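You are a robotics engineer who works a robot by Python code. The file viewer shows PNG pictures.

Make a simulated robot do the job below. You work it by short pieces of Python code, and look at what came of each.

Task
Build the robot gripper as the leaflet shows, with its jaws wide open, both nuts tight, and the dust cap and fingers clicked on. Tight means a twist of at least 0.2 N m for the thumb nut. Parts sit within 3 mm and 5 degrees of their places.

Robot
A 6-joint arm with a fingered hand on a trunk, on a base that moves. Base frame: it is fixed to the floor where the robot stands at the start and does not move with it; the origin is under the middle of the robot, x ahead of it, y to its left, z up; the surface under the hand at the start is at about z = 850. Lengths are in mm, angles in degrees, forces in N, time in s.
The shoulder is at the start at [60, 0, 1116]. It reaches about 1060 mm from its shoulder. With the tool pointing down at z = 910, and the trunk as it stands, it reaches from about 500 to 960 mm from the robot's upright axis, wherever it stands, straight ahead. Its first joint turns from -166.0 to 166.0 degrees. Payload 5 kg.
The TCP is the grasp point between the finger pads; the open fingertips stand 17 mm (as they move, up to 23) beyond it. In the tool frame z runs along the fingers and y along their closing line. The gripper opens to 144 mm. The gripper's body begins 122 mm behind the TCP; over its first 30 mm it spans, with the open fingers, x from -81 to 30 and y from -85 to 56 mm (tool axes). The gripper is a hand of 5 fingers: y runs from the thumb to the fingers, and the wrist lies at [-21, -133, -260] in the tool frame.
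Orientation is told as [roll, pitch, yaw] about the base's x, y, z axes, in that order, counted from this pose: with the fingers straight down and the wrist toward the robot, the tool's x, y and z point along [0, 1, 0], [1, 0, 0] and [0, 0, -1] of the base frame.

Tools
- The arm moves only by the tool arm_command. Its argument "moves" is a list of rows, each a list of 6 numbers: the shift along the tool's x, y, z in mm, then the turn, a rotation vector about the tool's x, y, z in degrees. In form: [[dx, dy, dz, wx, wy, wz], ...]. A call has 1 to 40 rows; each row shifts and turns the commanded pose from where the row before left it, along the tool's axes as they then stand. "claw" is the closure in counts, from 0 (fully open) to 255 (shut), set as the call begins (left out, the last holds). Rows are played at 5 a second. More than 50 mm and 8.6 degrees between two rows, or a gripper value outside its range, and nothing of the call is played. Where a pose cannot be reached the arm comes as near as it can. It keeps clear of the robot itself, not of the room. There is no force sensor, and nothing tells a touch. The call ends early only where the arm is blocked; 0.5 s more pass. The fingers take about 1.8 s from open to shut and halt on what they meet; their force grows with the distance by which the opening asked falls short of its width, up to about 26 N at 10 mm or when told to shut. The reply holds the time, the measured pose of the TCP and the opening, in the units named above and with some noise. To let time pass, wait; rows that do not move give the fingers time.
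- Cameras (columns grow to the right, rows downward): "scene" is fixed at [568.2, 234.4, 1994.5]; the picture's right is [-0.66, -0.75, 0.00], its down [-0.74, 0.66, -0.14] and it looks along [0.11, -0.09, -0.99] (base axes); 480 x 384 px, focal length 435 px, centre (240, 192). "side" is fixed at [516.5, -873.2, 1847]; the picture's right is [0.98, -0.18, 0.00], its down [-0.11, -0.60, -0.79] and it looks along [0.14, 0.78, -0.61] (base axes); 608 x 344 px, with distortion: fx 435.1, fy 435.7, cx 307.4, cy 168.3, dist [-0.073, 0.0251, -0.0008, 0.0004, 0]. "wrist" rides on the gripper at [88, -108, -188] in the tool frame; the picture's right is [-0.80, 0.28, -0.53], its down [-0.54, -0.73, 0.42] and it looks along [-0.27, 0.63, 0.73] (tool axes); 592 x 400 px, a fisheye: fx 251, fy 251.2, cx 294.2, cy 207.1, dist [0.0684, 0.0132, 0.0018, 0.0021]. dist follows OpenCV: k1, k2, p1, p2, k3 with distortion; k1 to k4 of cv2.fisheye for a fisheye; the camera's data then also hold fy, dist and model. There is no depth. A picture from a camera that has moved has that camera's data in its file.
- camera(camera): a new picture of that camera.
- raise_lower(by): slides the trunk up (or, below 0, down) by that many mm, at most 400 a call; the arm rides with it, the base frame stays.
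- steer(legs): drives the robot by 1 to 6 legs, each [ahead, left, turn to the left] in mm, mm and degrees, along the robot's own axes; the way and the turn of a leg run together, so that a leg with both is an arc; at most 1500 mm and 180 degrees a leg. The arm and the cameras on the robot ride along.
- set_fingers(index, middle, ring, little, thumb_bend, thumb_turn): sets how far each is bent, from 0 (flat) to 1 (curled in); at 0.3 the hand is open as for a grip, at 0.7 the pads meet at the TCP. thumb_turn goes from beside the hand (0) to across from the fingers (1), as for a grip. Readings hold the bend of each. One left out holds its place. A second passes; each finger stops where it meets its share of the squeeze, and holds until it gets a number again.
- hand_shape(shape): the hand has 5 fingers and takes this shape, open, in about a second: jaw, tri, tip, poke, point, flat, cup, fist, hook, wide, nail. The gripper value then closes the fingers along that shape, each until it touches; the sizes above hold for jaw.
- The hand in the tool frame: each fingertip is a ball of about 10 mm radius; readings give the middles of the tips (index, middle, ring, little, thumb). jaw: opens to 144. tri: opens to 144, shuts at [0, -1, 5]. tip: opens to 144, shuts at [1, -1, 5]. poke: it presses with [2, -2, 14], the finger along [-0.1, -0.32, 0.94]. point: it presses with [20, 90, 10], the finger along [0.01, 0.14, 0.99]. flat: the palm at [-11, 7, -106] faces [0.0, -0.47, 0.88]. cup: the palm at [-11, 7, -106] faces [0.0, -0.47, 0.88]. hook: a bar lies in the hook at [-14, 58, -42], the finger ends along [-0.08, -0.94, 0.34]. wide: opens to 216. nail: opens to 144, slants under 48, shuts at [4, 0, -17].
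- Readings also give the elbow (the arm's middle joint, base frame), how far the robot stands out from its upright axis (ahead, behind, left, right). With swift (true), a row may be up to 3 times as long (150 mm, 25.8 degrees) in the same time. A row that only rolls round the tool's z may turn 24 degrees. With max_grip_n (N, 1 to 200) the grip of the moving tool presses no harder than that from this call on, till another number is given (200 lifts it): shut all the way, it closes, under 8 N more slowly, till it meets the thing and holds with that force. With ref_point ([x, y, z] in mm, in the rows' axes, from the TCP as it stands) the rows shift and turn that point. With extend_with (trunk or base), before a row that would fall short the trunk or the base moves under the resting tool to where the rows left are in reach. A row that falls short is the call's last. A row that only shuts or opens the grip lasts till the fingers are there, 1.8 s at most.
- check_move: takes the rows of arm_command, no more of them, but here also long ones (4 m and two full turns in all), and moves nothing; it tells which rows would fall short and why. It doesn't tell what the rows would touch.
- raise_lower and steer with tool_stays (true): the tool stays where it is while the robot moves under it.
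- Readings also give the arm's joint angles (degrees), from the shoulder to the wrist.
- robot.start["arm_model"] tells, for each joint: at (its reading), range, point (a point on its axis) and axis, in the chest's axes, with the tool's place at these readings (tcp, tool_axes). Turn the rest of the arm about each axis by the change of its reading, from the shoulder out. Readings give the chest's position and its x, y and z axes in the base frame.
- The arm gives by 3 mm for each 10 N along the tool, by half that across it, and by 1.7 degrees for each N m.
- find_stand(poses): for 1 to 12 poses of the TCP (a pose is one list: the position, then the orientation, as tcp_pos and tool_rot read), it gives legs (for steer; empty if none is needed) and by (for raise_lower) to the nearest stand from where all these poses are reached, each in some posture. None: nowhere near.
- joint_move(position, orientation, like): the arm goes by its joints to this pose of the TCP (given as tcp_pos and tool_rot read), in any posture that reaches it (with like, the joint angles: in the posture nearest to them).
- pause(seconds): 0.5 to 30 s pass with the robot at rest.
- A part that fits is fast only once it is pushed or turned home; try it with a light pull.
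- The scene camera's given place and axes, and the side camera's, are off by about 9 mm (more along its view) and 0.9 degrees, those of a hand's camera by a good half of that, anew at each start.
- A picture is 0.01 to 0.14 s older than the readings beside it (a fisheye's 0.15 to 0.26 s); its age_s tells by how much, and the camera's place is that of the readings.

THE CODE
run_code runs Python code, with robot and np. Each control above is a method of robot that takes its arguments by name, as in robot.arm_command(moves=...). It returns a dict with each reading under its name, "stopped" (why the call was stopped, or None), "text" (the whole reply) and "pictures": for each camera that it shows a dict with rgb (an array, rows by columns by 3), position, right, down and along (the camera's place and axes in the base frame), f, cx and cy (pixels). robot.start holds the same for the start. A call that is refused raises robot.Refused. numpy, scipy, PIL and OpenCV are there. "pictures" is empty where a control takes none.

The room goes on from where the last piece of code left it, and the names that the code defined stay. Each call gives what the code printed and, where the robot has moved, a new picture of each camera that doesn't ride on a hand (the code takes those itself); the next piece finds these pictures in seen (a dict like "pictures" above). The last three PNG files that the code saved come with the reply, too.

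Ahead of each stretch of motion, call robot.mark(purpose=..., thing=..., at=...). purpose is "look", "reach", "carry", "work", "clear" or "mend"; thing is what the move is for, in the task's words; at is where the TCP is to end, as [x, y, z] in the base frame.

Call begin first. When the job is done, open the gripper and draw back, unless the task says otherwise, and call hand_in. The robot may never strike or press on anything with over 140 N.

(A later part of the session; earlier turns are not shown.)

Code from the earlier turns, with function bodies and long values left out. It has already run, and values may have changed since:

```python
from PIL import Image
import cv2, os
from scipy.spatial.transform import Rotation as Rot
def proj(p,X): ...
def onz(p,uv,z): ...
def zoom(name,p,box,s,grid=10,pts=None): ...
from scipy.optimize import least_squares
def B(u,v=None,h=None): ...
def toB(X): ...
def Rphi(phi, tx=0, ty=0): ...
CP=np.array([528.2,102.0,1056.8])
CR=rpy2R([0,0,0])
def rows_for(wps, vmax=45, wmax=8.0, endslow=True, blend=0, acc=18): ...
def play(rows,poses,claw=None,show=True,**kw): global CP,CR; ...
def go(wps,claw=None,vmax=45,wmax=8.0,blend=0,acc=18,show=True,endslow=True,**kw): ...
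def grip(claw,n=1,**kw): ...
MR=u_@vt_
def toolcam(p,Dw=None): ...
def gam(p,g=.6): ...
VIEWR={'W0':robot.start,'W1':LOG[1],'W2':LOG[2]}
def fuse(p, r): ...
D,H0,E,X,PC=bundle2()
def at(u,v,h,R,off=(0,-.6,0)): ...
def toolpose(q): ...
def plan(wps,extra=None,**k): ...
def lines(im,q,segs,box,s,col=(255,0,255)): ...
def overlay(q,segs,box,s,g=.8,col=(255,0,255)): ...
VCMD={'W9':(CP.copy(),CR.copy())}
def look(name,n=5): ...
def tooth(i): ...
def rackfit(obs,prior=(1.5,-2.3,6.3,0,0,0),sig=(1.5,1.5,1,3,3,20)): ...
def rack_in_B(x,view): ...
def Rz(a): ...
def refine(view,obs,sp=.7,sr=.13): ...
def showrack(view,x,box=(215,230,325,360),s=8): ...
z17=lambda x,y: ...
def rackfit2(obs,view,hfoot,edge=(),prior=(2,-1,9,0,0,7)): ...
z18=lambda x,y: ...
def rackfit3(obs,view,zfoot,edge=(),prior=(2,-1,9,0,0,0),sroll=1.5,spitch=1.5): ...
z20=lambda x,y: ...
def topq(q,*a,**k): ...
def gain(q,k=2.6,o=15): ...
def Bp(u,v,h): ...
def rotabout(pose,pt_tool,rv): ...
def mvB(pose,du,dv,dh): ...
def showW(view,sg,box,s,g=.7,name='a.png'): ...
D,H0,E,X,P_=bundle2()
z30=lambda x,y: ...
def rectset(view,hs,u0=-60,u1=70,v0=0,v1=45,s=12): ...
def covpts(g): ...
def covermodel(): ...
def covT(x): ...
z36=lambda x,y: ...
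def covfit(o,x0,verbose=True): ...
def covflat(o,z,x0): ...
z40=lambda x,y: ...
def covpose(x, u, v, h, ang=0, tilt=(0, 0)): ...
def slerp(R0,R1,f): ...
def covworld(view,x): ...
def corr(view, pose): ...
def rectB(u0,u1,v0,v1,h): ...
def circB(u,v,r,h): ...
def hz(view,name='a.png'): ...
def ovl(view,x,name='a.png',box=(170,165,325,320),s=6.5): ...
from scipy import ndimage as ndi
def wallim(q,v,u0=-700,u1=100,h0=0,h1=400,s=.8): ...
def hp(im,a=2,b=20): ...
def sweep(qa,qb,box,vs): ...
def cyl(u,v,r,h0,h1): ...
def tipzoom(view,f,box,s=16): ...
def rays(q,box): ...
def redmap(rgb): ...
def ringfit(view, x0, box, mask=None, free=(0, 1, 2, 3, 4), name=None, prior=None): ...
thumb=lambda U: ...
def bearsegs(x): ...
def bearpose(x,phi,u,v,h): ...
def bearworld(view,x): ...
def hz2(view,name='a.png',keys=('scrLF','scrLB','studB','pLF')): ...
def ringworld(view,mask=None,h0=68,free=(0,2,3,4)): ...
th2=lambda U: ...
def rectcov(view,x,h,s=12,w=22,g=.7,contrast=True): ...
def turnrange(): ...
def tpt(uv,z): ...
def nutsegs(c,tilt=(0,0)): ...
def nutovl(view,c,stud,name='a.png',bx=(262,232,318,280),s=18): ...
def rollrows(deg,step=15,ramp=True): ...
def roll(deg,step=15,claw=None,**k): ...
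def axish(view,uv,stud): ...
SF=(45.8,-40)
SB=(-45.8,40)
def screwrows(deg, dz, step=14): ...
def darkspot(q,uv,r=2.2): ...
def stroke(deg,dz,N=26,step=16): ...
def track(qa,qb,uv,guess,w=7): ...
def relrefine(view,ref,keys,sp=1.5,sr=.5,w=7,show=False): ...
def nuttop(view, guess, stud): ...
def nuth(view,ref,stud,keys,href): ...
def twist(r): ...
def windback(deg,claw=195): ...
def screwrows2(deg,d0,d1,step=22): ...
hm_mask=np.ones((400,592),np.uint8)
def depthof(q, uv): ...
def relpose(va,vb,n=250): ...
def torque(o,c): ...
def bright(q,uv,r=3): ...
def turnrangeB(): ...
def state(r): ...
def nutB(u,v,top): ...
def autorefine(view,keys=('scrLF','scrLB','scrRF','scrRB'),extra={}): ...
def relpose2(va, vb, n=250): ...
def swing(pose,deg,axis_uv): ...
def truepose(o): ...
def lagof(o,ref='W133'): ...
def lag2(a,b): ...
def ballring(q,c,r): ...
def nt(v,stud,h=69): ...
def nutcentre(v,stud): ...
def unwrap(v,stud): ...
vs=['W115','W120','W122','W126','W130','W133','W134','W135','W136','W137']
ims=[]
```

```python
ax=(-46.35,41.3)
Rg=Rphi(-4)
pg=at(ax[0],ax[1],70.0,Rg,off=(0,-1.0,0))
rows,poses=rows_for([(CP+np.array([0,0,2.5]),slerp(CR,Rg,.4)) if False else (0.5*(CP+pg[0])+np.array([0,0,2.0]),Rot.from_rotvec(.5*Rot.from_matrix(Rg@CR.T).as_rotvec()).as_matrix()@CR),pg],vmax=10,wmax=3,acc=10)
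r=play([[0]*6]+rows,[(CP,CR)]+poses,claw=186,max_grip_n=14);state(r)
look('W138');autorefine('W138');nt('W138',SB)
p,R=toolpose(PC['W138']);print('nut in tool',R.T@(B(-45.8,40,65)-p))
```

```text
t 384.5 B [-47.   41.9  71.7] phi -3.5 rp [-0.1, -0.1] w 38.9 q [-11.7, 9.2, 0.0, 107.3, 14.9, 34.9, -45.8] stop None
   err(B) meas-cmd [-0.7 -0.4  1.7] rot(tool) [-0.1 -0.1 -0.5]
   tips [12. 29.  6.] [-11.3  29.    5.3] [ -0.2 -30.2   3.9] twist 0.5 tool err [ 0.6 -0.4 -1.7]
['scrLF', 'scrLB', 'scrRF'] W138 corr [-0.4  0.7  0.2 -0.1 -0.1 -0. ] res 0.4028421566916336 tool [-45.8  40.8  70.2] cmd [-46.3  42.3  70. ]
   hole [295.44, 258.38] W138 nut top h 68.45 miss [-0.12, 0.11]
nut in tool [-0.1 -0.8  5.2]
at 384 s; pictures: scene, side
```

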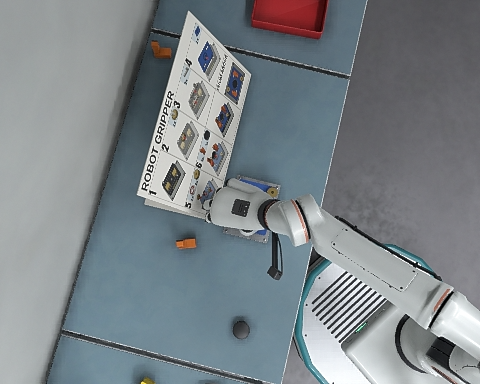

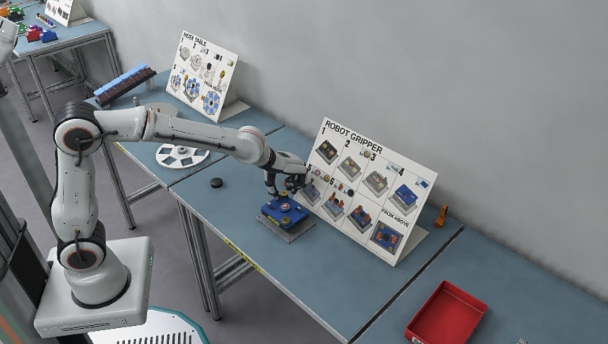

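```python
r=grip(255,3,max_grip_n=14);state(r);look('W139');print(lag2('W138','W139').round(3).tolist())
P0=(CP.copy(),CR.copy())
rows,poses=rows_for([swing(P0,a,ax) for a in (10,20,30)],vmax=10,wmax=7.5,acc=10)
r=play(rows,poses);state(r);look('W140')
lg=lag2('W139','W140');print(lg.round(3).tolist())
Image.fromarray(np.hstack([zoom(None,gam(PC[v],.7),(265,215,335,305),8) for v in ('W139','W140')])).save('a.png')
```

```text
t 386.6 B [-46.4  40.5  69.8] phi -3.6 rp [0.0, 0.0] w 13.1 q [-11.7, 9.1, 0.0, 107.4, 14.8, 35.0, -45.7] stop None
   err(B) meas-cmd [-0.1 -1.8 -0.2] rot(tool) [-0.   0.  -0.4]
   tips [11.6, 11.6, 5.0] [1.2, -16.6, 3.9] bend [0.7, 0.7, 1.0, 1.0, 0.66, 1.0]
   tips [11.6 11.6  5. ] [-13.   12.6   4.2] [  1.2 -16.6   3.9] twist -1.9 tool err [-0.1 -1.8  0.2]
W138 -> W139 74 pts, tool shift [0.62, -1.87, 0.06] turn [-0.047, 0.083, 0.248] median res 0.03
[0.623, -1.873, 0.059, -0.047, 0.083, 0.248]
t 388.1 B [-46.4  39.8  71. ] phi -33.7 rp [0.1, -0.4] w 12.4 q [-19.9, 7.2, 0.0, 109.9, -31.8, 33.5, 27.0] stop None
   err(B) meas-cmd [-0.6 -2.4  1. ] rot(tool) [-0.4  0.1 -0.3]
   tips [12.4 11.9  5.4] [-12.5  11.3   4.5] [ -3.4 -16.9   2.6] twist 3.4 tool err [-0.8 -2.3 -1. ]
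W139 -> W140 48 pts, tool shift [0.29, 0.05, -0.45] turn [-0.346, 0.051, 30.043] median res 0.03
[0.793, -0.087, -0.451, -0.317, 0.137, 0.043]
at 388 s; pictures: scene, side, a.png
```

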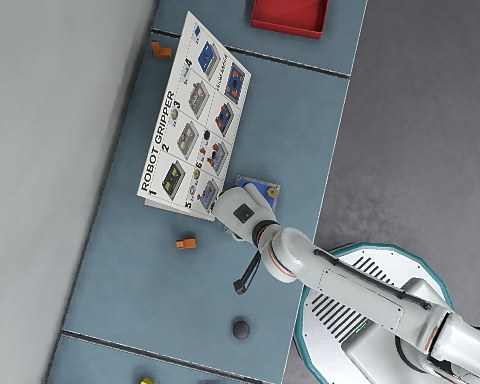

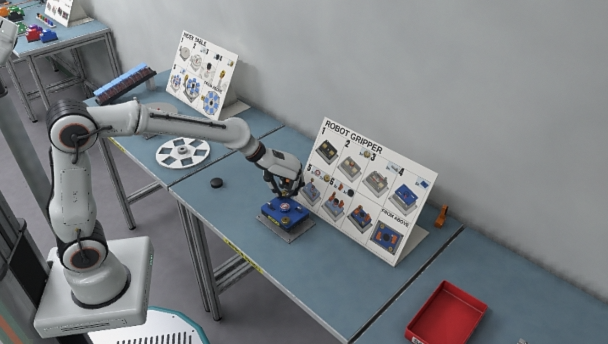

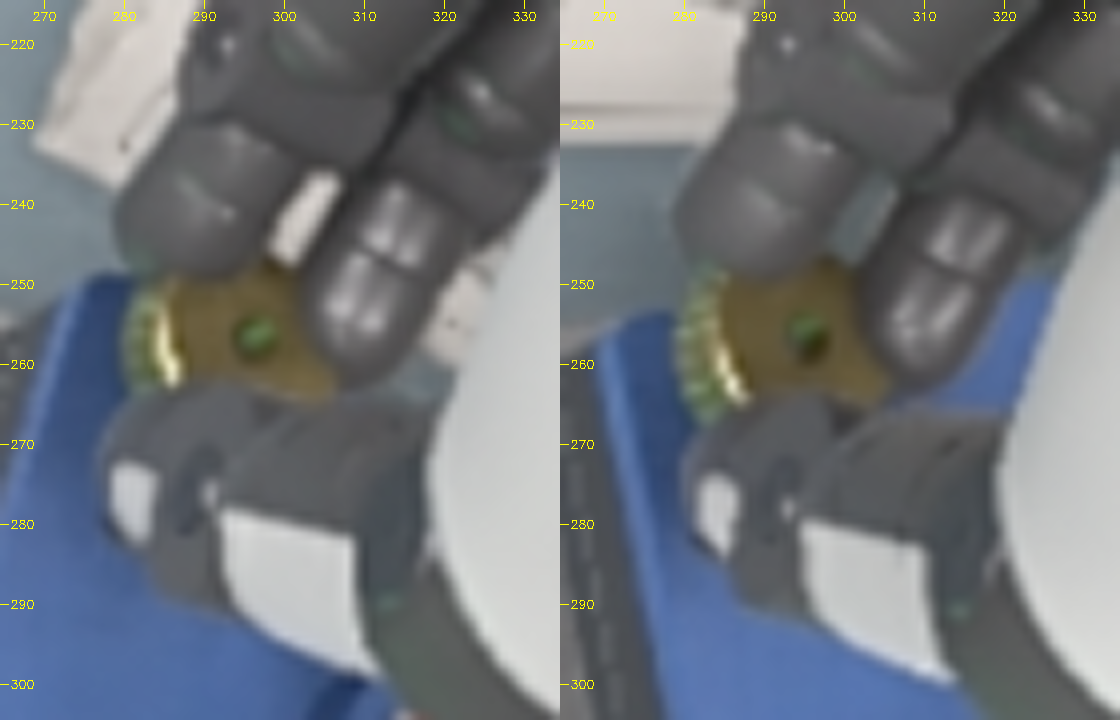

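```python
import io,contextlib
def q_(f,*a):
    with contextlib.redirect_stdout(io.StringIO()): return f(*a)
for a,b,t in [('W91','W92','close F'),('W95','W94','turned F'),('W97','W96','turned F'),('W110','W111','close B free'),('W115','W116','close B'),('W120','W117','turned B'),('W120','W118','turned B'),('W120','W119','turned B'),('W122','W121','turned B'),('W122','W123','close B'),('W126','W124','turned B'),('W126','W125','turned B'),('W126','W127','close B'),('W130','W131','close B'),('W138','W139','close B'),('W133','W134','V'),('W133','W135','V'),('W137','W136','V turned')]:
    try:
        lg=q_(lag2,a,b);r=VIEWR[b];print(t,a,b,r['time'],lg.round(2).tolist(),'tw %.1f'%twist(r),'w',r['gripper_width'],r['fingertips'][0],r['fingertips'][1],r['fingertips'][4])
    except Exception as e:print(a,b,e)
```

```text
close F W91 W92 251.9 [0.39, 0.65, 0.22, -0.29, 0.48, 0.04] tw -0.5 w 16.5 [13.1, 13.1, 5.4] [-12.9, 13.8, 4.7] [0.6, -22.5, 4.4]
turned F W95 W94 255.3 [4.68, 2.14, 0.92, -0.2, 0.27, -0.13] tw -10.3 w 11.0 [12.1, 7.4, 3.4] [-11.6, 15.0, 4.9] [10.6, -15.8, 3.2]
turned F W97 W96 260.1 [2.96, 0.02, -0.3, -0.09, 0.18, -0.42] tw 3.4 w 15.5 [13.1, 13.6, 4.4] [-10.8, 19.0, 6.1] [-2.3, -19.7, 4.1]
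close B free W110 W111 335.5 [0.27, -0.37, 0.06, 0.1, 0.76, -0.09] tw -0.6 w 13.9 [12.6, 17.1, 6.7] [-13.3, 15.6, 6.1] [0.2, -20.5, 4.7]
close B W115 W116 347.2 [0.92, -1.31, -0.31, -0.11, 0.69, -0.15] tw -0.7 w 9.3 [13.9, 10.9, 5.3] [-12.1, 12.9, 3.7] [1.6, -16.9, 3.0]
turned B W120 W117 348.7 [-0.48, -1.54, -0.51, -0.16, 0.31, -0.2] tw 3.9 w 8.2 [14.3, 11.7, 6.2] [-13.4, 11.0, 3.8] [-3.4, -16.4, 2.6]
W120 W118 'W118'
W120 W119 'W119'
turned B W122 W121 353.6 [-5.11, -0.85, 0.75, -0.57, -0.42, 0.08] tw 7.3 w 4.9 [14.1, 15.1, 7.0] [-13.7, 3.2, 0.8] [-7.1, -12.5, 1.7]
close B W122 W123 356.6 [-0.35, 0.59, 1.44, -0.22, -0.01, 0.03] tw -0.1 w 11.9 [12.9, 13.1, 5.5] [-13.5, 12.6, 4.5] [-0.2, -19.6, 4.7]
turned B W126 W124 358.4 [-1.78, -0.56, -0.13, 0.05, 0.01, 0.06] tw 3.8 w 9.2 [13.2, 12.6, 6.2] [-12.2, 10.3, 4.9] [-3.3, -16.3, 3.8]
W126 W125 'W125'
close B W126 W127 361.4 [0.18, -0.38, -0.72, -0.06, 0.02, -0.0] tw 1.2 w 14.5 [12.4, 15.3, 6.0] [-12.3, 15.5, 6.3] [-1.2, -21.2, 3.7]
close B W130 W131 368.6 [-0.24, -0.73, -1.14, -0.06, 0.09, 0.04] tw -0.9 w 14.5 [11.8, 17.6, 4.6] [-12.9, 16.3, 5.2] [0.4, -19.8, 5.4]
close B W138 W139 386.6 [0.62, -1.87, 0.06, -0.05, 0.08, 0.25] tw -1.9 w 13.1 [11.6, 11.6, 5.0] [-13.0, 12.6, 4.2] [1.2, -16.6, 3.9]
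V W133 W134 378.3 [0.4, 1.78, -1.79, -0.19, 0.03, 0.03] tw 0.8 w 27.7 [12.6, 25.8, 6.0] [-11.4, 26.1, 5.7] [-0.2, -25.5, 4.5]
V W133 W135 379.4 [0.12, 5.12, -2.65, -0.42, -0.08, -0.03] tw 0.4 w 28.6 [12.4, 25.5, 6.2] [-12.1, 26.7, 6.7] [-0.2, -25.5, 4.5]
V turned W137 W136 381.5 [2.46, 6.35, -2.62, -0.58, 0.01, -0.2] tw -0.7 w 27.7 [11.7, 21.5, 4.2] [-13.4, 21.4, 3.3] [-0.2, -25.5, 4.5]
at 388 s; pictures: none, as the robot has not moved
```

```python
look('W140',12)
ims=[]
for v in ('W138','W139','W140'):
    g=PC[v]['rgb'][240:276,274:298].astype(float);g=np.clip((g-20)/140,0,1)**.8*255
    ims.append(cv2.resize(g.astype(np.uint8),None,fx=20,fy=20,interpolation=cv2.INTER_LANCZOS4))
Image.fromarray(np.hstack(ims)).save('a.png')
```

```text
at 388 s; pictures: a.png
```

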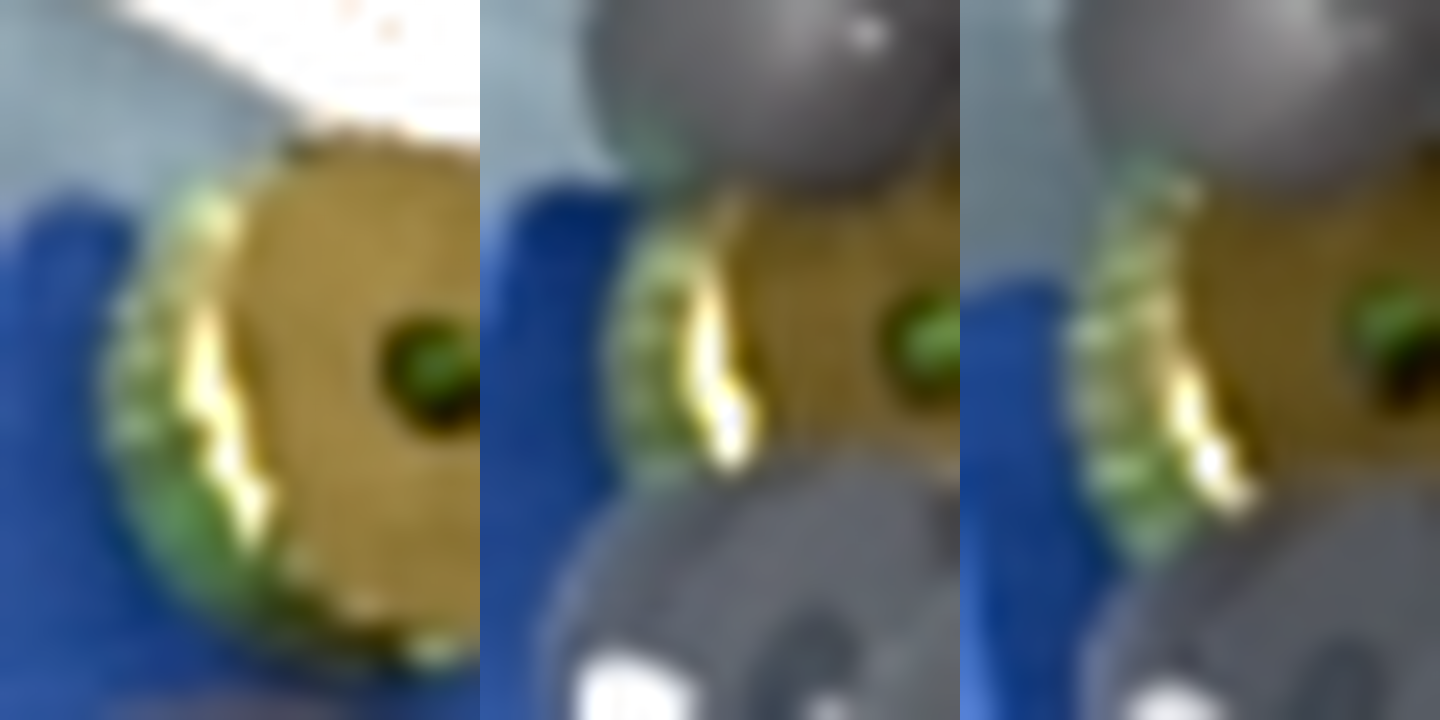

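```python
def sideprof(v,stud,c=None,hs=np.arange(60.5,66.1,.5)):
    q=PC[v];c=nutcentre(v,stud) if c is None else c
    o=toB(np.array(q['position']));a0=np.degrees(np.arctan2(o[1]-c[1],o[0]-c[0]))
    A=a0+np.arange(-60,60.1,.5)
    P=np.array([[(c[0]+13*np.cos(a),c[1]+13*np.sin(a),h) for a in np.radians(A)] for h in hs])
    uv=proj(q,B(P.reshape(-1,3))).reshape(len(hs),len(A),2)
    g=ndi.map_coordinates(q['rgb'].mean(2),[uv[...,1],uv[...,0]],order=3)
    return A,np.log(np.clip(g,5,None))
for v in ('W139','W140'):q_(autorefine,v)
vs=['W110','W115','W120','W122','W126','W127','W130','W131','W133','W134','W135','W136','W137','W138','W139','W140']
ims=[];ns=np.arange(14,44)
for v in vs:
    A,g=sideprof(v,SB,hs=np.arange(67,57,-.4));d=ndi.gaussian_filter1d(g,2,axis=1)-ndi.gaussian_filter1d(g,12,axis=1)
    im=np.zeros((len(d),720+240));i0=int(round(((A[0]-100)%360)*2));im[:,i0:i0+len(A)]=d
    im=cv2.resize(np.clip(128+im[:,:720]*1200,0,255).astype(np.uint8),None,fx=2,fy=2);im=np.dstack([im]*3).copy();cv2.putText(im,v,(2,14),0,.5,(255,255,0),1)
    for a in range(0,360,15):cv2.line(im,(int(((a-100)%360)*4),0),(int(((a-100)%360)*4),5),(255,0,0),1)
    ims.append(im)
    p=d[4:16].mean(0)*np.hanning(len(A));F=np.array([(p*np.exp(-1j*n*np.radians(A))).sum() for n in ns]);k=np.argmax(abs(F)[6:])+6
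    print(v,'best n',ns[k],'amp %.2f'%abs(F[k]),' n=24: amp %.2f phase %.1f deg'%(abs(F[10]),(-np.degrees(np.angle(F[10]))/24)%15))
Image.fromarray(np.vstack(ims)).save('a.png')
```

```text
W110 best n 23 amp 4.53  n=24: amp 4.34 phase 2.3 deg
W115 best n 22 amp 5.22  n=24: amp 4.83 phase 6.2 deg
W120 best n 20 amp 4.02  n=24: amp 2.73 phase 2.8 deg
W122 best n 22 amp 1.55  n=24: amp 1.23 phase 5.9 deg
W126 best n 22 amp 1.56  n=24: amp 1.27 phase 6.5 deg
W127 best n 20 amp 2.68  n=24: amp 1.75 phase 6.2 deg
W130 best n 21 amp 0.88  n=24: amp 0.47 phase 0.9 deg
W131 best n 20 amp 1.41  n=24: amp 0.79 phase 12.2 deg
W133 best n 24 amp 2.48  n=24: amp 2.48 phase 12.5 deg
W134 best n 23 amp 1.86  n=24: amp 1.76 phase 13.9 deg
W135 best n 20 amp 1.63  n=24: amp 1.19 phase 2.3 deg
W136 best n 21 amp 3.55  n=24: amp 2.71 phase 1.8 deg
W137 best n 20 amp 3.18  n=24: amp 1.33 phase 13.3 deg
W138 best n 20 amp 3.07  n=24: amp 2.07 phase 14.9 deg
W139 best n 22 amp 2.30  n=24: amp 2.12 phase 1.1 deg
W140 best n 24 amp 3.76  n=24: amp 3.76 phase 13.5 deg
at 388 s; pictures: a.png
```

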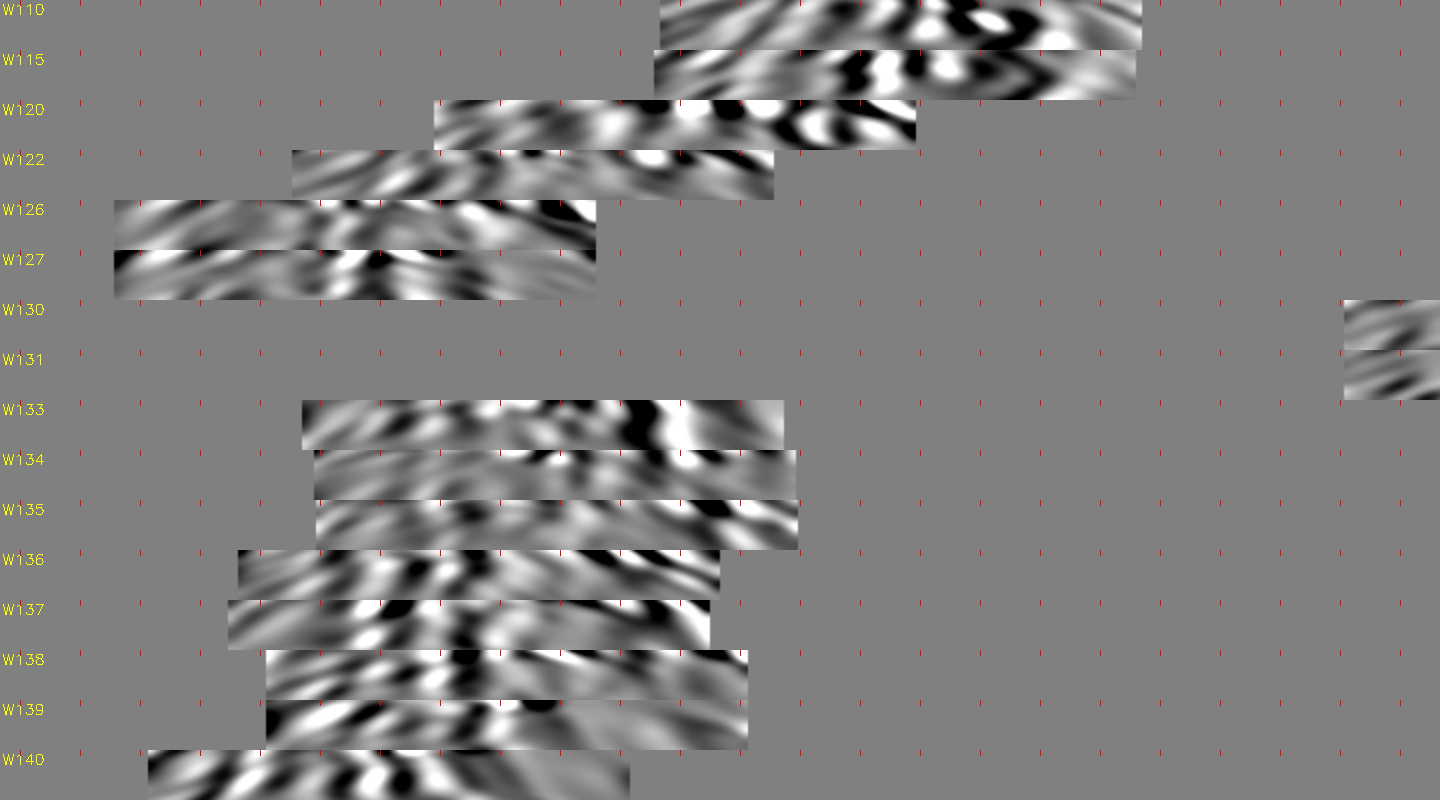

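```python
P0=(CP.copy(),CR.copy())
rows,poses=rows_for([swing(P0,7.5,ax)],vmax=10,wmax=4,acc=10)
r=play(rows,poses);state(r);look('W141',12);q_(autorefine,'W141')
lg=lag2('W140','W141');print(lg.round(3).tolist())
ims=[]
for v in ('W140','W141'):
    g=PC[v]['rgb'][240:276,274:308].astype(float);g=np.clip((g-20)/140,0,1)**.8*255
    ims.append(cv2.resize(g.astype(np.uint8),None,fx=20,fy=20,interpolation=cv2.INTER_LANCZOS4))
    A,g=sideprof(v,SB,hs=np.arange(67,57,-.4));d=ndi.gaussian_filter1d(g,2,axis=1)-ndi.gaussian_filter1d(g,12,axis=1)
    p=d[4:16].mean(0)*np.hanning(len(A));F=(p*np.exp(-24j*np.radians(A))).sum();print(v,'amp %.2f phase %.1f'%(abs(F),(-np.degrees(np.angle(F))/24)%15),nutcentre(v,SB))
Image.fromarray(np.hstack(ims)).save('a.png')
```

```text
t 389.1 B [-46.8  39.9  70.8] phi -40.6 rp [0.1, -0.3] w 11.8 q [-21.8, 7.9, 0.0, 108.9, -40.3, 38.3, 39.0] stop None
   err(B) meas-cmd [-1.1 -2.1  0.8] rot(tool) [-0.3  0.1 -0.9]
   tips [11.9 11.8  5.5] [-13.2  12.    4.2] [ -4.9 -16.9   2.1] twist 4.3 tool err [-0.6 -2.3 -0.8]
W140 -> W141 94 pts, tool shift [0.69, 0.3, 0.27] turn [0.213, 0.012, 7.085] median res 0.04
[0.824, 0.296, 0.27, 0.213, -0.002, -0.415]
W140 amp 3.76 phase 13.5 [-45.9  39.6  68.6]
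W141 amp 2.81 phase 13.5 [-45.9  40.   68.6]
at 389 s; pictures: scene, side, a.png
```

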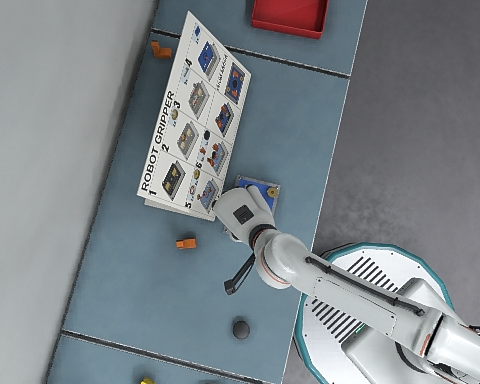

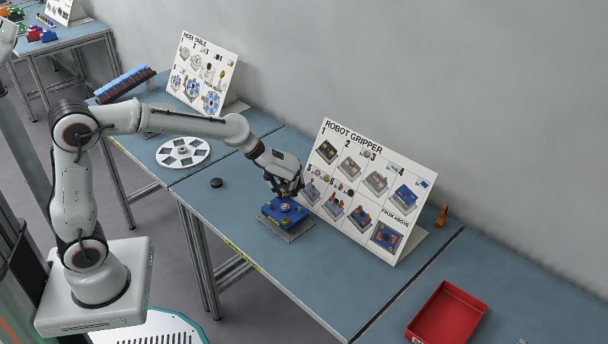

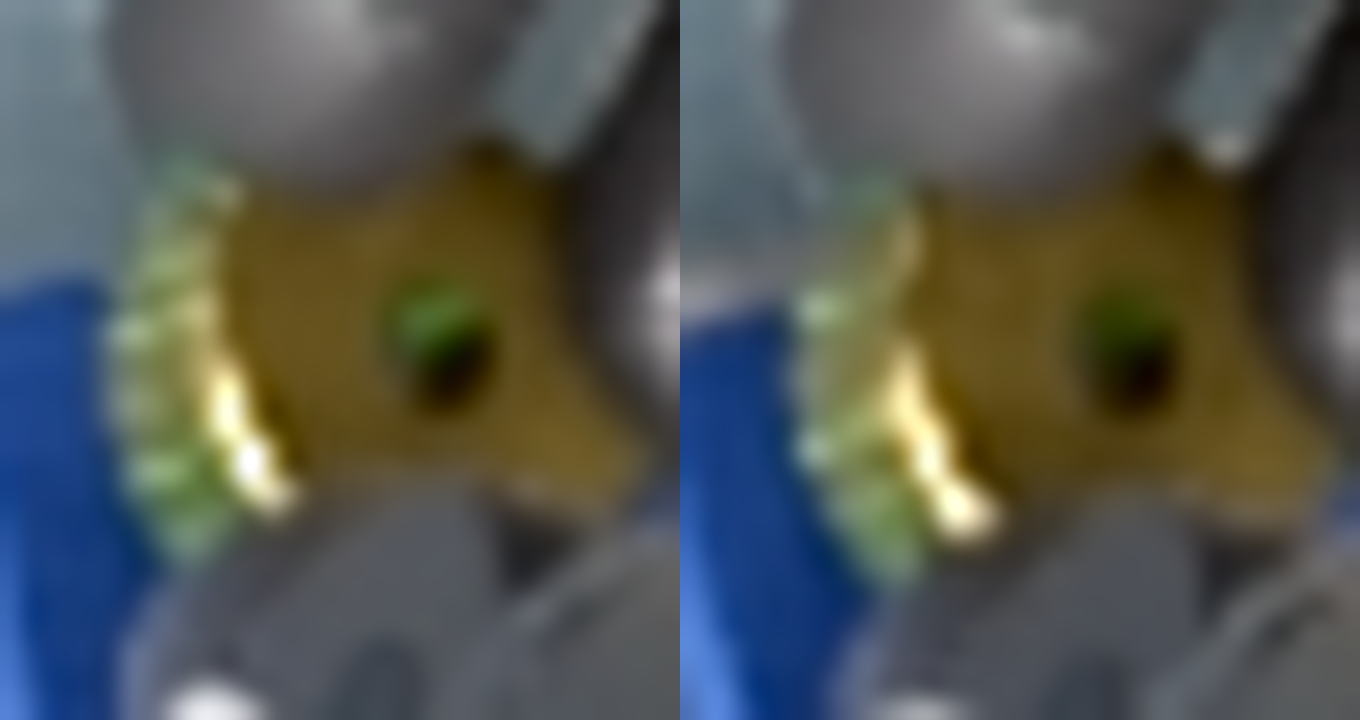

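```python
P0=(CP.copy(),CR.copy())
rows,poses=rows_for([swing(P0,4,ax)],vmax=10,wmax=4,acc=10)
r=play(rows,poses);state(r);look('W142',10);q_(autorefine,'W142')
lg=lag2('W141','W142');print(lg.round(3).tolist())
def phase(v,stud=SB):
    A,g=sideprof(v,stud,hs=np.arange(67,57,-.4));d=ndi.gaussian_filter1d(g,2,axis=1)-ndi.gaussian_filter1d(g,12,axis=1)
    p=d[4:16].mean(0)*np.hanning(len(A));F=(p*np.exp(-24j*np.radians(A))).sum();print(v,'amp %.2f phase %.1f'%(abs(F),(-np.degrees(np.angle(F))/24)%15),nutcentre(v,stud))
phase('W142')
robot.mark(purpose='clear',thing='thumb nut',at=CP.tolist())
r=grip(186,2);state(r);look('W143',10);q_(autorefine,'W143');phase('W143')
for v in ('W142','W141','W140'):print(v,q_(lag2,'W143',v).round(3).tolist())
```

```text
t 389.8 B [-46.7  40.   71. ] phi -44.9 rp [0.0, -0.3] w 10.5 q [-23.1, 8.4, 0.0, 108.3, -45.2, 41.4, 45.8] stop None
   err(B) meas-cmd [-1.1 -2.   1. ] rot(tool) [-0.3  0.  -0.6]
   tips [11.9 11.8  5.5] [-13.2  12.    4.2] [ -4.9 -16.9   2.1] twist 4.3 tool err [-0.7 -2.2 -1. ]
W141 -> W142 122 pts, tool shift [0.4, 0.35, -0.04] turn [0.083, -0.015, 3.992] median res 0.05
[0.468, 0.347, -0.041, 0.082, -0.018, -0.008]
W142 amp 1.02 phase 1.8 [-45.8  40.1  68.6]
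t 391.3 B [-45.1  41.6  71.9] phi -45.1 rp [-0.1, -0.4] w 41.7 q [-23.2, 8.6, 0.0, 108.1, -45.6, 41.7, 46.1] stop None
   err(B) meas-cmd [ 0.5 -0.4  1.9] rot(tool) [-0.4 -0.1 -0.4]
   tips [12.9, 29.2, 4.8] [-1.0, -30.4, 4.3] bend [0.6, 0.6, 0.95, 0.96, 0.58, 1.0]
   tips [12.9 29.2  4.8] [-12.6  28.8   4.5] [ -1.  -30.4   4.3] twist 1.2 tool err [-0.7  0.1 -1.9]
W143 amp 2.32 phase 1.0 [-44.8  39.4  68.6]
W142 [-0.059, -1.042, 0.345, 0.406, 0.297, -0.503]
W141 [-0.412, -1.429, 0.388, 0.299, 0.353, -0.497]
W140 [-1.161, -2.038, 0.053, 0.052, 0.357, -0.092]
at 391 s; pictures: scene, side
```

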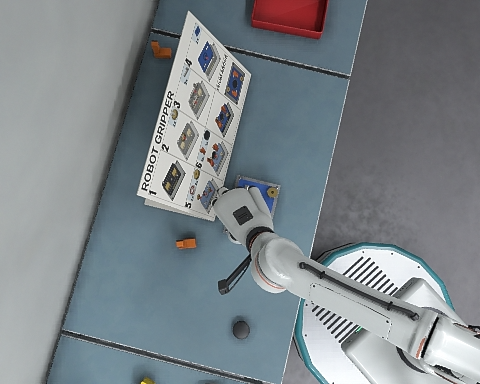

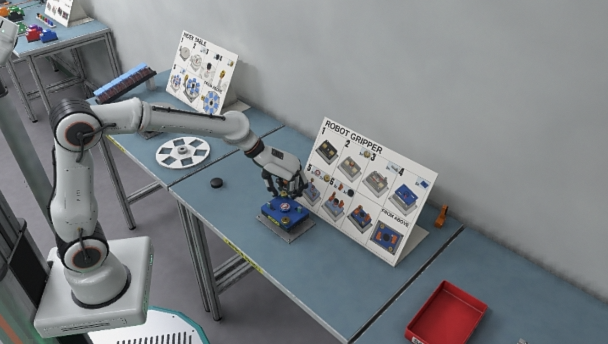

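```python
def rawlag(v):
    p=globals()[v];Rc=np.array([p['right'],p['down'],p['along']]).T;U,_,Vt=np.linalg.svd(Rc);Rc=U@Vt
    R=Rc@np.array(MR);U,_,Vt=np.linalg.svd(R);R=U@Vt
    c0,R0_=VCMD[v];return np.degrees(Rot.from_matrix(R0_.T@R).as_rotvec())
def jointlag(v):
    q=fuse(globals()[v],VIEWR[v]);Rc=np.array([q['right'],q['down'],q['along']]).T;R=Rc@np.array(MR);U,_,Vt=np.linalg.svd(R);R=U@Vt
    return np.degrees(Rot.from_matrix(VCMD[v][1].T@R).as_rotvec())
for v in ['W91','W92','W93','W95','W96','W97','W117','W120','W124','W126','W133','W135','W136','W137','W138','W139','W140','W141','W142','W143']:
    p=globals()[v];print(v,rawlag(v).round(2).tolist(),jointlag(v).round(2).tolist(),p.get('age_s'),VIEWR[v]['time'],p['r'].get('time'))
print([ (robot.camera(camera='wrist')['pictures']['wrist']['right']) for i in range(3)])
print(W143['r'])
```

```text
W91 [-0.07, -0.17, -0.27] [-0.09, -0.23, -0.36] 0.154 250.0 None
W92 [-0.19, 0.08, -0.32] [-0.3, 0.09, -0.33] 0.184 251.9 None
W93 [0.01, 0.11, -0.86] [-0.09, 0.11, -0.85] 0.181 253.4 None
W95 [-0.08, 0.19, -0.51] [-0.09, 0.15, -0.52] 0.158 257.0 None
W96 [0.03, 0.22, -0.89] [-0.04, 0.11, -0.87] 0.185 260.1 None
W97 [-0.09, 0.09, -0.46] [-0.09, -0.0, -0.45] 0.182 262.0 None
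W117 [-0.06, -0.1, -0.59] [-0.13, -0.05, -0.57] 0.172 348.7 None
W120 [0.26, -0.05, -0.61] [0.18, -0.03, -0.63] 0.169 350.4 None
W124 [0.06, 0.19, -0.89] [-0.02, 0.19, -0.76] 0.154 358.4 None
W126 [0.04, 0.17, -0.79] [-0.08, 0.19, -0.76] 0.167 360.1 None
W133 [-0.03, -0.47, -0.43] [-0.06, -0.47, -0.53] 0.18 376.4 None
W135 [-0.55, -0.58, -0.44] [-0.63, -0.58, -0.54] 0.161 379.4 None
W136 [-0.94, -0.32, -0.94] [-0.92, -0.26, -0.94] 0.157 381.5 None
W137 [-0.29, -0.2, -0.74] [-0.35, -0.25, -0.74] 0.155 382.8 None
W138 [-0.03, -0.08, -0.38] [-0.07, -0.09, -0.46] 0.185 384.5 None
W139 [0.07, -0.03, -0.32] [0.03, -0.02, -0.38] 0.181 386.6 None
W140 [-0.22, 0.12, -0.46] [-0.31, 0.11, -0.4] 0.178 388.1 None
W141 [-0.06, 0.17, -0.84] [-0.18, 0.14, -0.89] 0.176 389.1 None
W142 [-0.19, -0.03, -0.65] [-0.25, -0.01, -0.65] 0.175 389.8 None
W143 [-0.25, -0.15, -0.42] [-0.33, -0.13, -0.43] 0.155 391.3 None
[array([ 0.1, -0.8,  0.5]), array([ 0.1, -0.8,  0.5]), array([ 0.1, -0.8,  0.5])]
{'stopped': None, 'text': 'taken', 'taken': ''}
at 391 s; pictures: none, as the robot has not moved
```

```python
print({k:toB(v).round(1).tolist() for k,v in X.items() if 'fin' in k or 'cap' in k})
cap0=toB(X['cap'])
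ims=[]
cands=[]
for v,q in PC.items():
    if not v.startswith('W'):continue
    c=proj(q,X['cap']);d=np.linalg.norm(q['position']-X['cap'])
    if 20<c[0]<570 and 20<c[1]<380 and hm_mask[int(c[1]),int(c[0])]>0:cands.append((round(d),v,c.round().tolist(),toB(q['position']).round().tolist()))
cands.sort();print(cands[:14])
for d,v,c,_ in cands[:2]+[x for x in cands if x[1] in('W143','W133','W98')]:
    q=PC[v];x,y=int(c[0]),int(c[1]);box=(max(x-35,0),max(y-35,0),max(x-35,0)+70,max(y-35,0)+70)
    ims.append(overlay(q,cyl(cap0[0],cap0[1],22,1.2,15),box,5,.6))
Image.fromarray(np.hstack(ims)).save('a.png')
```

```text
{'cap': [-306.3, -47.1, 14.9], 'fin2top': [358.2, 357.0, 64.6], 'fin1top': [-136.1, 154.9, 66.6]}
[(261, 'W46', [211.0, 159.0], [-469.0, -31.0, 218.0]), (269, 'W48', [196.0, 118.0], [-489.0, -106.0, 202.0]), (276, 'W71', [227.0, 142.0], [-179.0, -190.0, 214.0]), (290, 'W47', [189.0, 137.0], [-489.0, -108.0, 232.0]), (290, 'W49', [200.0, 160.0], [-480.0, -81.0, 244.0]), (296, 'W69', [220.0, 157.0], [-180.0, -191.0, 241.0]), (296, 'W70', [220.0, 157.0], [-180.0, -191.0, 241.0]), (302, 'W72', [219.0, 153.0], [-169.0, -189.0, 243.0]), (324, 'W134', [56.0, 144.0], [-118.0, -78.0, 277.0]), (324, 'W135', [57.0, 143.0], [-118.0, -80.0, 277.0]), (325, 'W133', [50.0, 152.0], [-120.0, -67.0, 281.0]), (339, 'W112', [84.0, 121.0], [-85.0, -101.0, 266.0]), (350, 'W68', [33.0, 180.0], [-121.0, -118.0, 303.0]), (366, 'W117', [130.0, 99.0], [-47.0, -108.0, 266.0])]
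at 391 s; pictures: a.png
```

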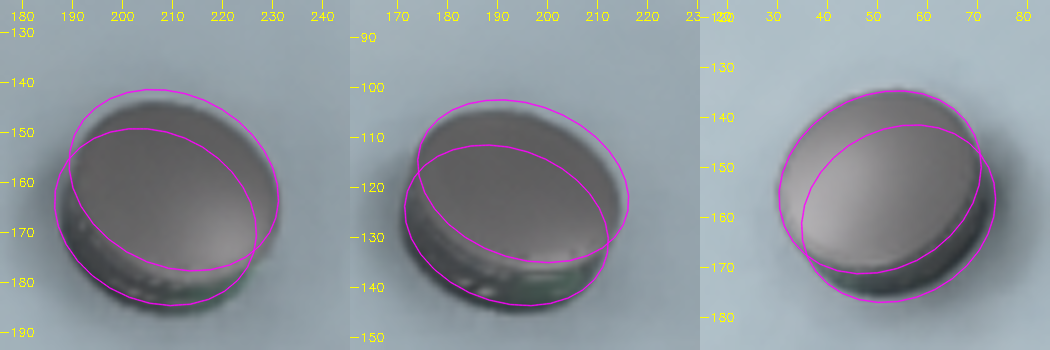

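```python
Rc_=Rphi(3)
robot.mark(purpose='reach',thing='dust cap',at=B(-306,-47,18.5).tolist())
p_up=(CP+np.array([0,0,32.]),CR.copy())
rows,poses=plan([p_up,at(-290,-42,92,Rc_),at(-306.3,-46.5,50,Rc_)],blend=12)
r=play(rows[:3],poses[:3],show=False) if False else None
r=play(rows+[[0]*6],poses+[poses[-1]],claw=165);state(r)
look('W144',8)
q=PC['W144'];c=proj(q,X['cap']);x,y=int(c[0]),int(c[1])
im=overlay(q,cyl(cap0[0],cap0[1],22,1.2,13),(x-45,y-45,x+45,y+45),9,.6)
Image.fromarray(im).save('a.png')
Image.fromarray(np.clip(gam(q,.8)['rgb'],0,255).astype(np.uint8)).save('b.png')
```

```text
10 rows; leaflet 58 at row 0 [  8.  45. -40.] wall 314 at row 0 [ 10.  34. -98.]
   every row is in reach
fingertips at the last pose, as now bent (base frame): [[427.0, 375.0, 895.0], [443.0, 354.0, 895.0], [426.0, 312.0, 979.0], [435.0, 300.0, 988.0], [389.0, 326.0, 896.0]]
t 394.6 B [-303.4  -49.7   49.7] phi 3.2 rp [-0.2, -0.3] w 48.3 q [-43.5, -8.3, 0.0, 130.0, -15.5, 24.7, 6.5] stop None
   err(B) meas-cmd [ 2.9 -3.8 -0.3] rot(tool) [-0.3 -0.2 -0.2]
   tips [13.4 36.8  5.5] [-13.1  36.5   6. ] [ -0.2 -37.9   5.7] twist 0.4 tool err [-2.7 -3.9  0.3]
at 395 s; pictures: scene, side, a.png, b.png
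```

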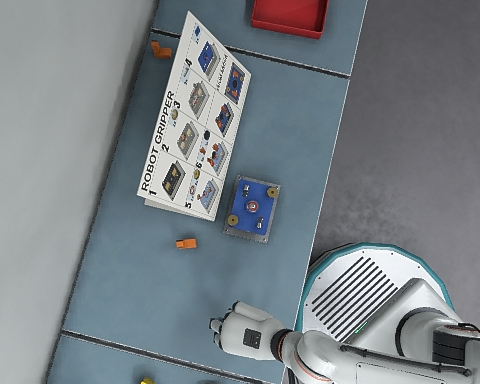

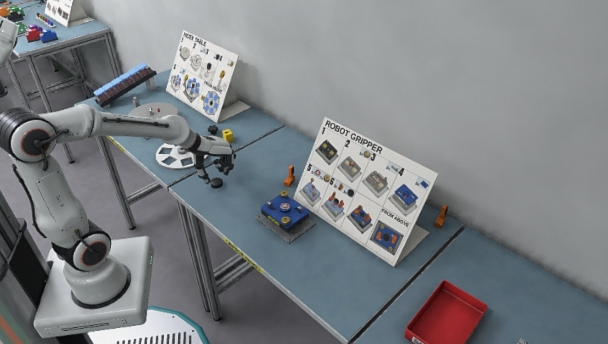

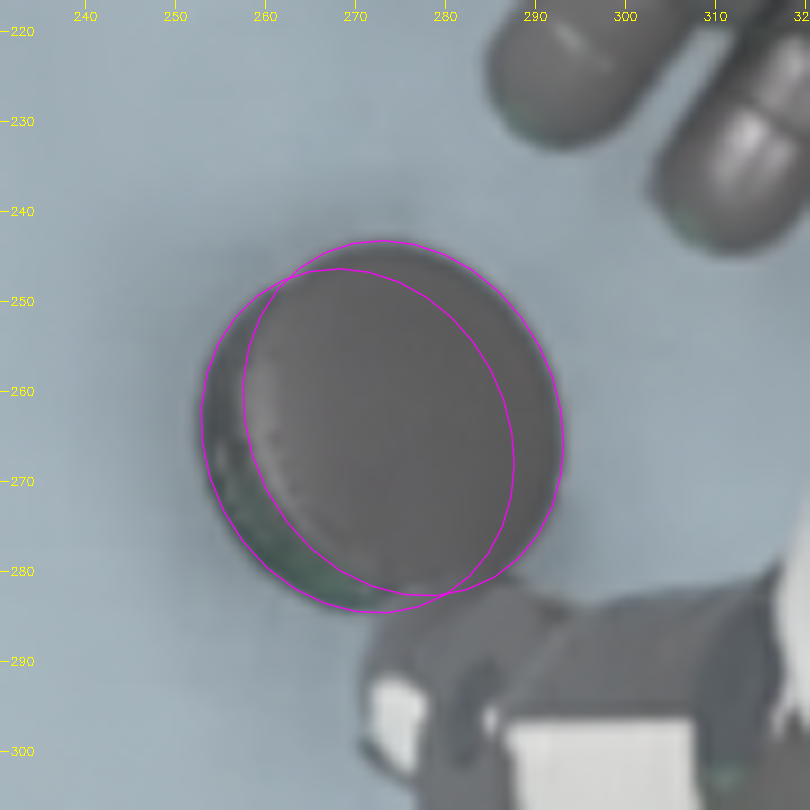

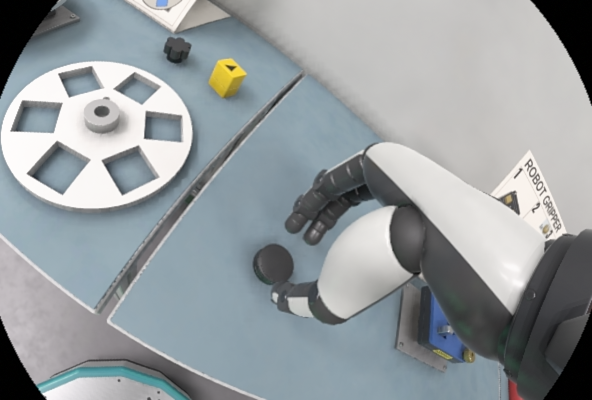

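```python
tgt=corr('W144',at(-306.2,-47.3,18.6,Rc_,off=(0,-1.2,0)))
r=go([tgt],vmax=14,acc=5);state(r)
look('W145',6);p,R=toolpose(PC['W145']);print('cap in tool',R.T@(B(-306.2,-47.3,8)-p),'tool',toB(p))
q=PC['W145'];c=proj(q,X['cap']);x,y=int(c[0]),int(c[1])
Image.fromarray(overlay(q,cyl(-306.2,-47.3,22,1.2,13),(x-45,y-50,x+45,y+40),9,.6)).save('a.png')
```

```text
t 396.0 B [-308.3  -44.8   17.7] phi 3.3 rp [0.0, 0.0] w 48.3 q [-43.8, -4.9, 0.0, 131.5, -16.0, 19.3, 10.3] stop None
   err(B) meas-cmd [ 1.8 -2.3 -1. ] rot(tool) [-0.2 -0.2 -0.5]
   tips [13.4 36.8  5.5] [-13.1  36.5   6. ] [ -0.2 -37.9   5.7] twist 0.4 tool err [-1.7 -2.4  1. ]
cap in tool [-1.6 -1.2  9.7] tool [-307.8  -46.2   17.7]
at 396 s; pictures: scene, side, a.png
```

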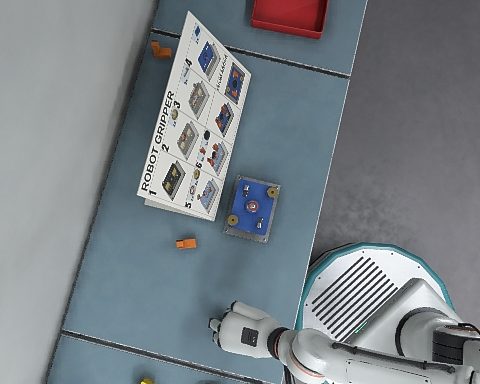

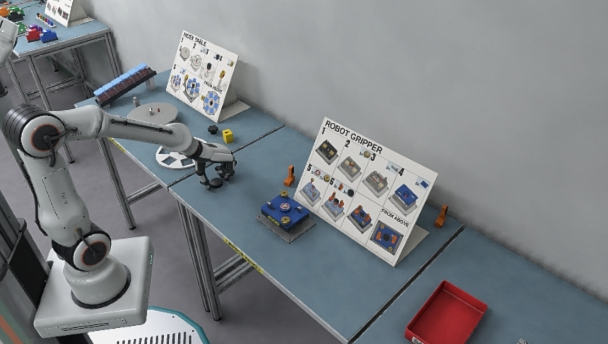

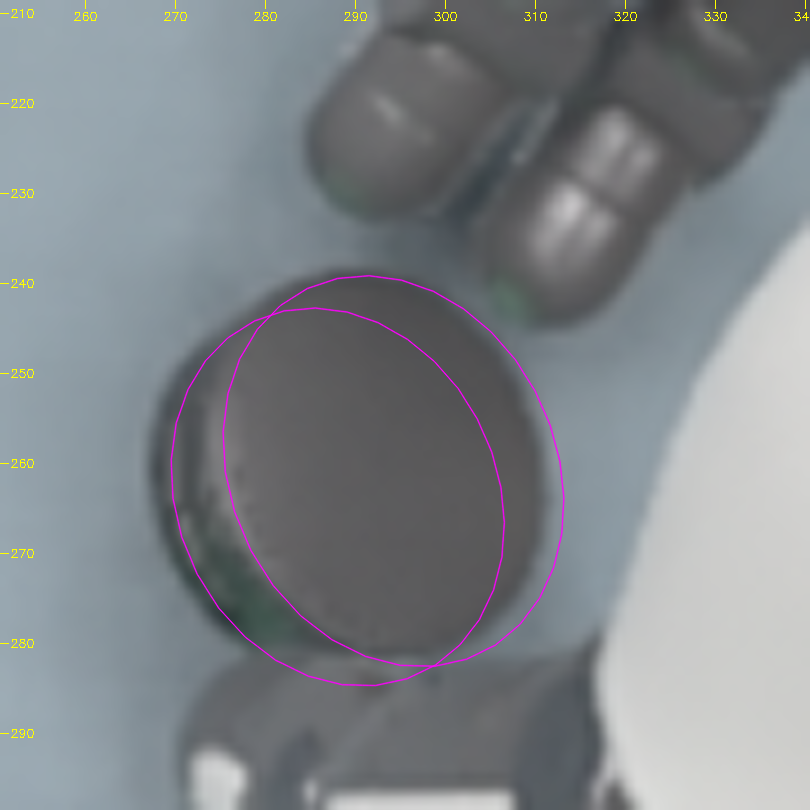

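```python
r=grip(255,3,max_grip_n=9);state(r)
look('W146',4)
robot.mark(purpose='carry',thing='dust cap',at=B(0,0,75).tolist())
p=CP.copy();rows=[];poses=[]
for d in (1.5,3,6,10,8):
    p=p+np.array([0,0,d]);rows.append([*(CR.T@np.array([0,0,d])).round(4).tolist(),0,0,0]);poses.append((p.copy(),CR))
r=play(rows,poses);state(r)
look('W147',6)
Image.fromarray(np.hstack([zoom(None,gam(PC[v],.6),(250,210,340,300),7) for v in ('W146','W147')])).save('a.png')
```

```text
t 397.7 B [-308.2  -44.9   17.7] phi 3.2 rp [0.0, 0.0] w 36.5 q [-43.8, -4.9, 0.0, 131.5, -16.0, 19.3, 10.3] stop None
   err(B) meas-cmd [ 1.9 -2.4 -1. ] rot(tool) [-0.2 -0.2 -0.4]
   tips [13.1, 28.6, 5.9] [0.3, -29.2, 4.4] bend [0.6, 0.6, 1.0, 1.0, 0.59, 1.0]
   tips [13.1 28.6  5.9] [-11.6  27.7   5.1] [  0.3 -29.2   4.4] twist 0.5 tool err [-1.7 -2.5  1. ]
t 399.2 B [-308.7  -45.1   47.4] phi 3.3 rp [0.0, 0.0] w 36.4 q [-43.7, -7.4, 0.0, 129.6, -15.0, 24.5, 6.5] stop None
   err(B) meas-cmd [ 1.3 -2.6  0.2] rot(tool) [-0.2 -0.2 -0.5]
   tips [13.1 28.6  5.9] [-11.6  27.7   5.1] [  0.3 -29.2   4.4] twist 0.5 tool err [-1.2 -2.7 -0.2]
at 399 s; pictures: scene, side, a.png
```

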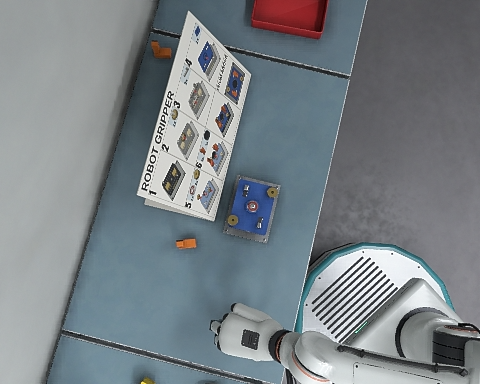

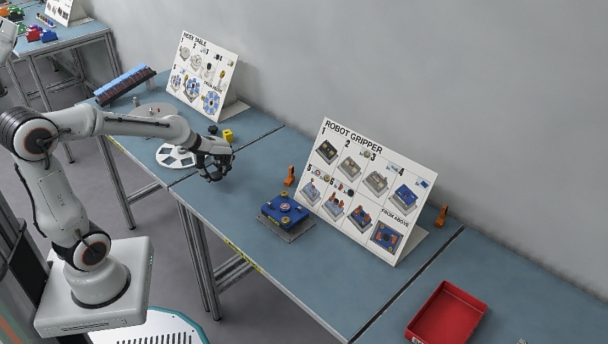

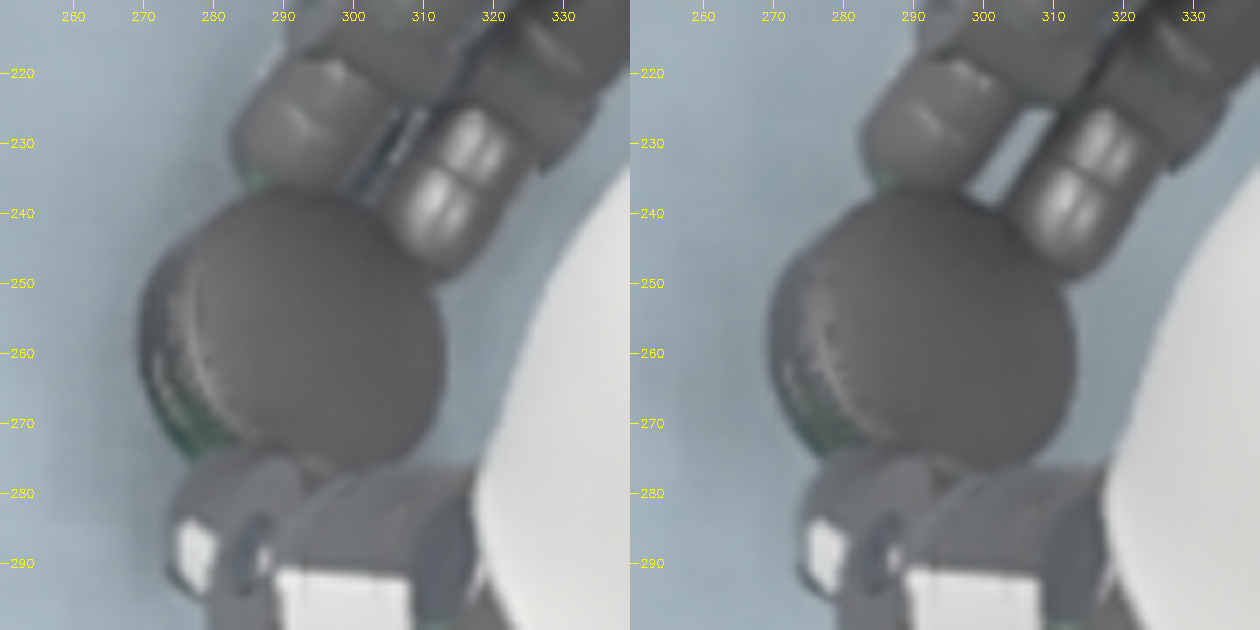

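```python
def edgepts(img,c,angs,r0,r1,sign=1):
    g=img.mean(2);out=[]
    for a in np.radians(angs):
        rs=np.arange(r0,r1,.1);xs=c[0]+rs*np.cos(a);ys=c[1]+rs*np.sin(a)
        pr=ndi.map_coordinates(g,[ys,xs],order=3);d=ndi.gaussian_filter1d(pr,4,order=1)*sign;k=d.argmax();out.append((xs[k],ys[k]))
    return np.array(out)
from scipy.spatial import ConvexHull
def sildist(q,P3,E):
    uv=proj(q,P3);H=ConvexHull(uv);return (E@H.equations[:,:2].T+H.equations[:,2]).max(1)
def cappts(x,y,zb,r=22,hs=12,sg=-1):
    a=np.linspace(0,2*np.pi,120,endpoint=False);c=np.c_[x+r*np.cos(a),y+r*np.sin(a)]
    return np.vstack([np.c_[c,np.full(120,zb)],np.c_[c,np.full(120,zb+sg*hs)]])
qT=toolcam(PC['W147'])
E=edgepts(PC['W147']['rgb'],(291,258),list(range(140,246,6))+list(range(-10,45,6)),17,27)
for zb in (15.5,16.5,17.5):
    s=least_squares(lambda x:sildist(qT,cappts(x[0],x[1],zb,x[2],x[3]),E),[0,0,22,12],loss='soft_l1',f_scale=.2);print(zb,s.x.round(2).tolist(),np.abs(s.fun).max().round(2))
# the same fit on the table views, for the table's height there
E4=edgepts(PC['W144']['rgb'],(273,264),list(range(110,400,8)),15,26)
s4=least_squares(lambda x:sildist(PC['W144'],B(cappts(x[0],x[1],1.2,x[2],x[3],1)),E4),[-306,-47,22,12],loss='soft_l1',f_scale=.2);print(s4.x.round(2).tolist(),np.abs(s4.fun).max().round(2))
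Image.fromarray(zoom(None,gam(PC['W147'],.6),(250,210,340,300),9,pts=E)).save('a.png')
```

```text
15.5 [1.01, 0.3, 21.21, 15.41] 0.5
16.5 [0.57, 0.85, 21.31, 15.48] 0.5
17.5 [0.12, 1.39, 21.41, 15.56] 0.5
[-306.58, -47.92, 21.81, 13.61] 0.23
at 399 s; pictures: a.png
```

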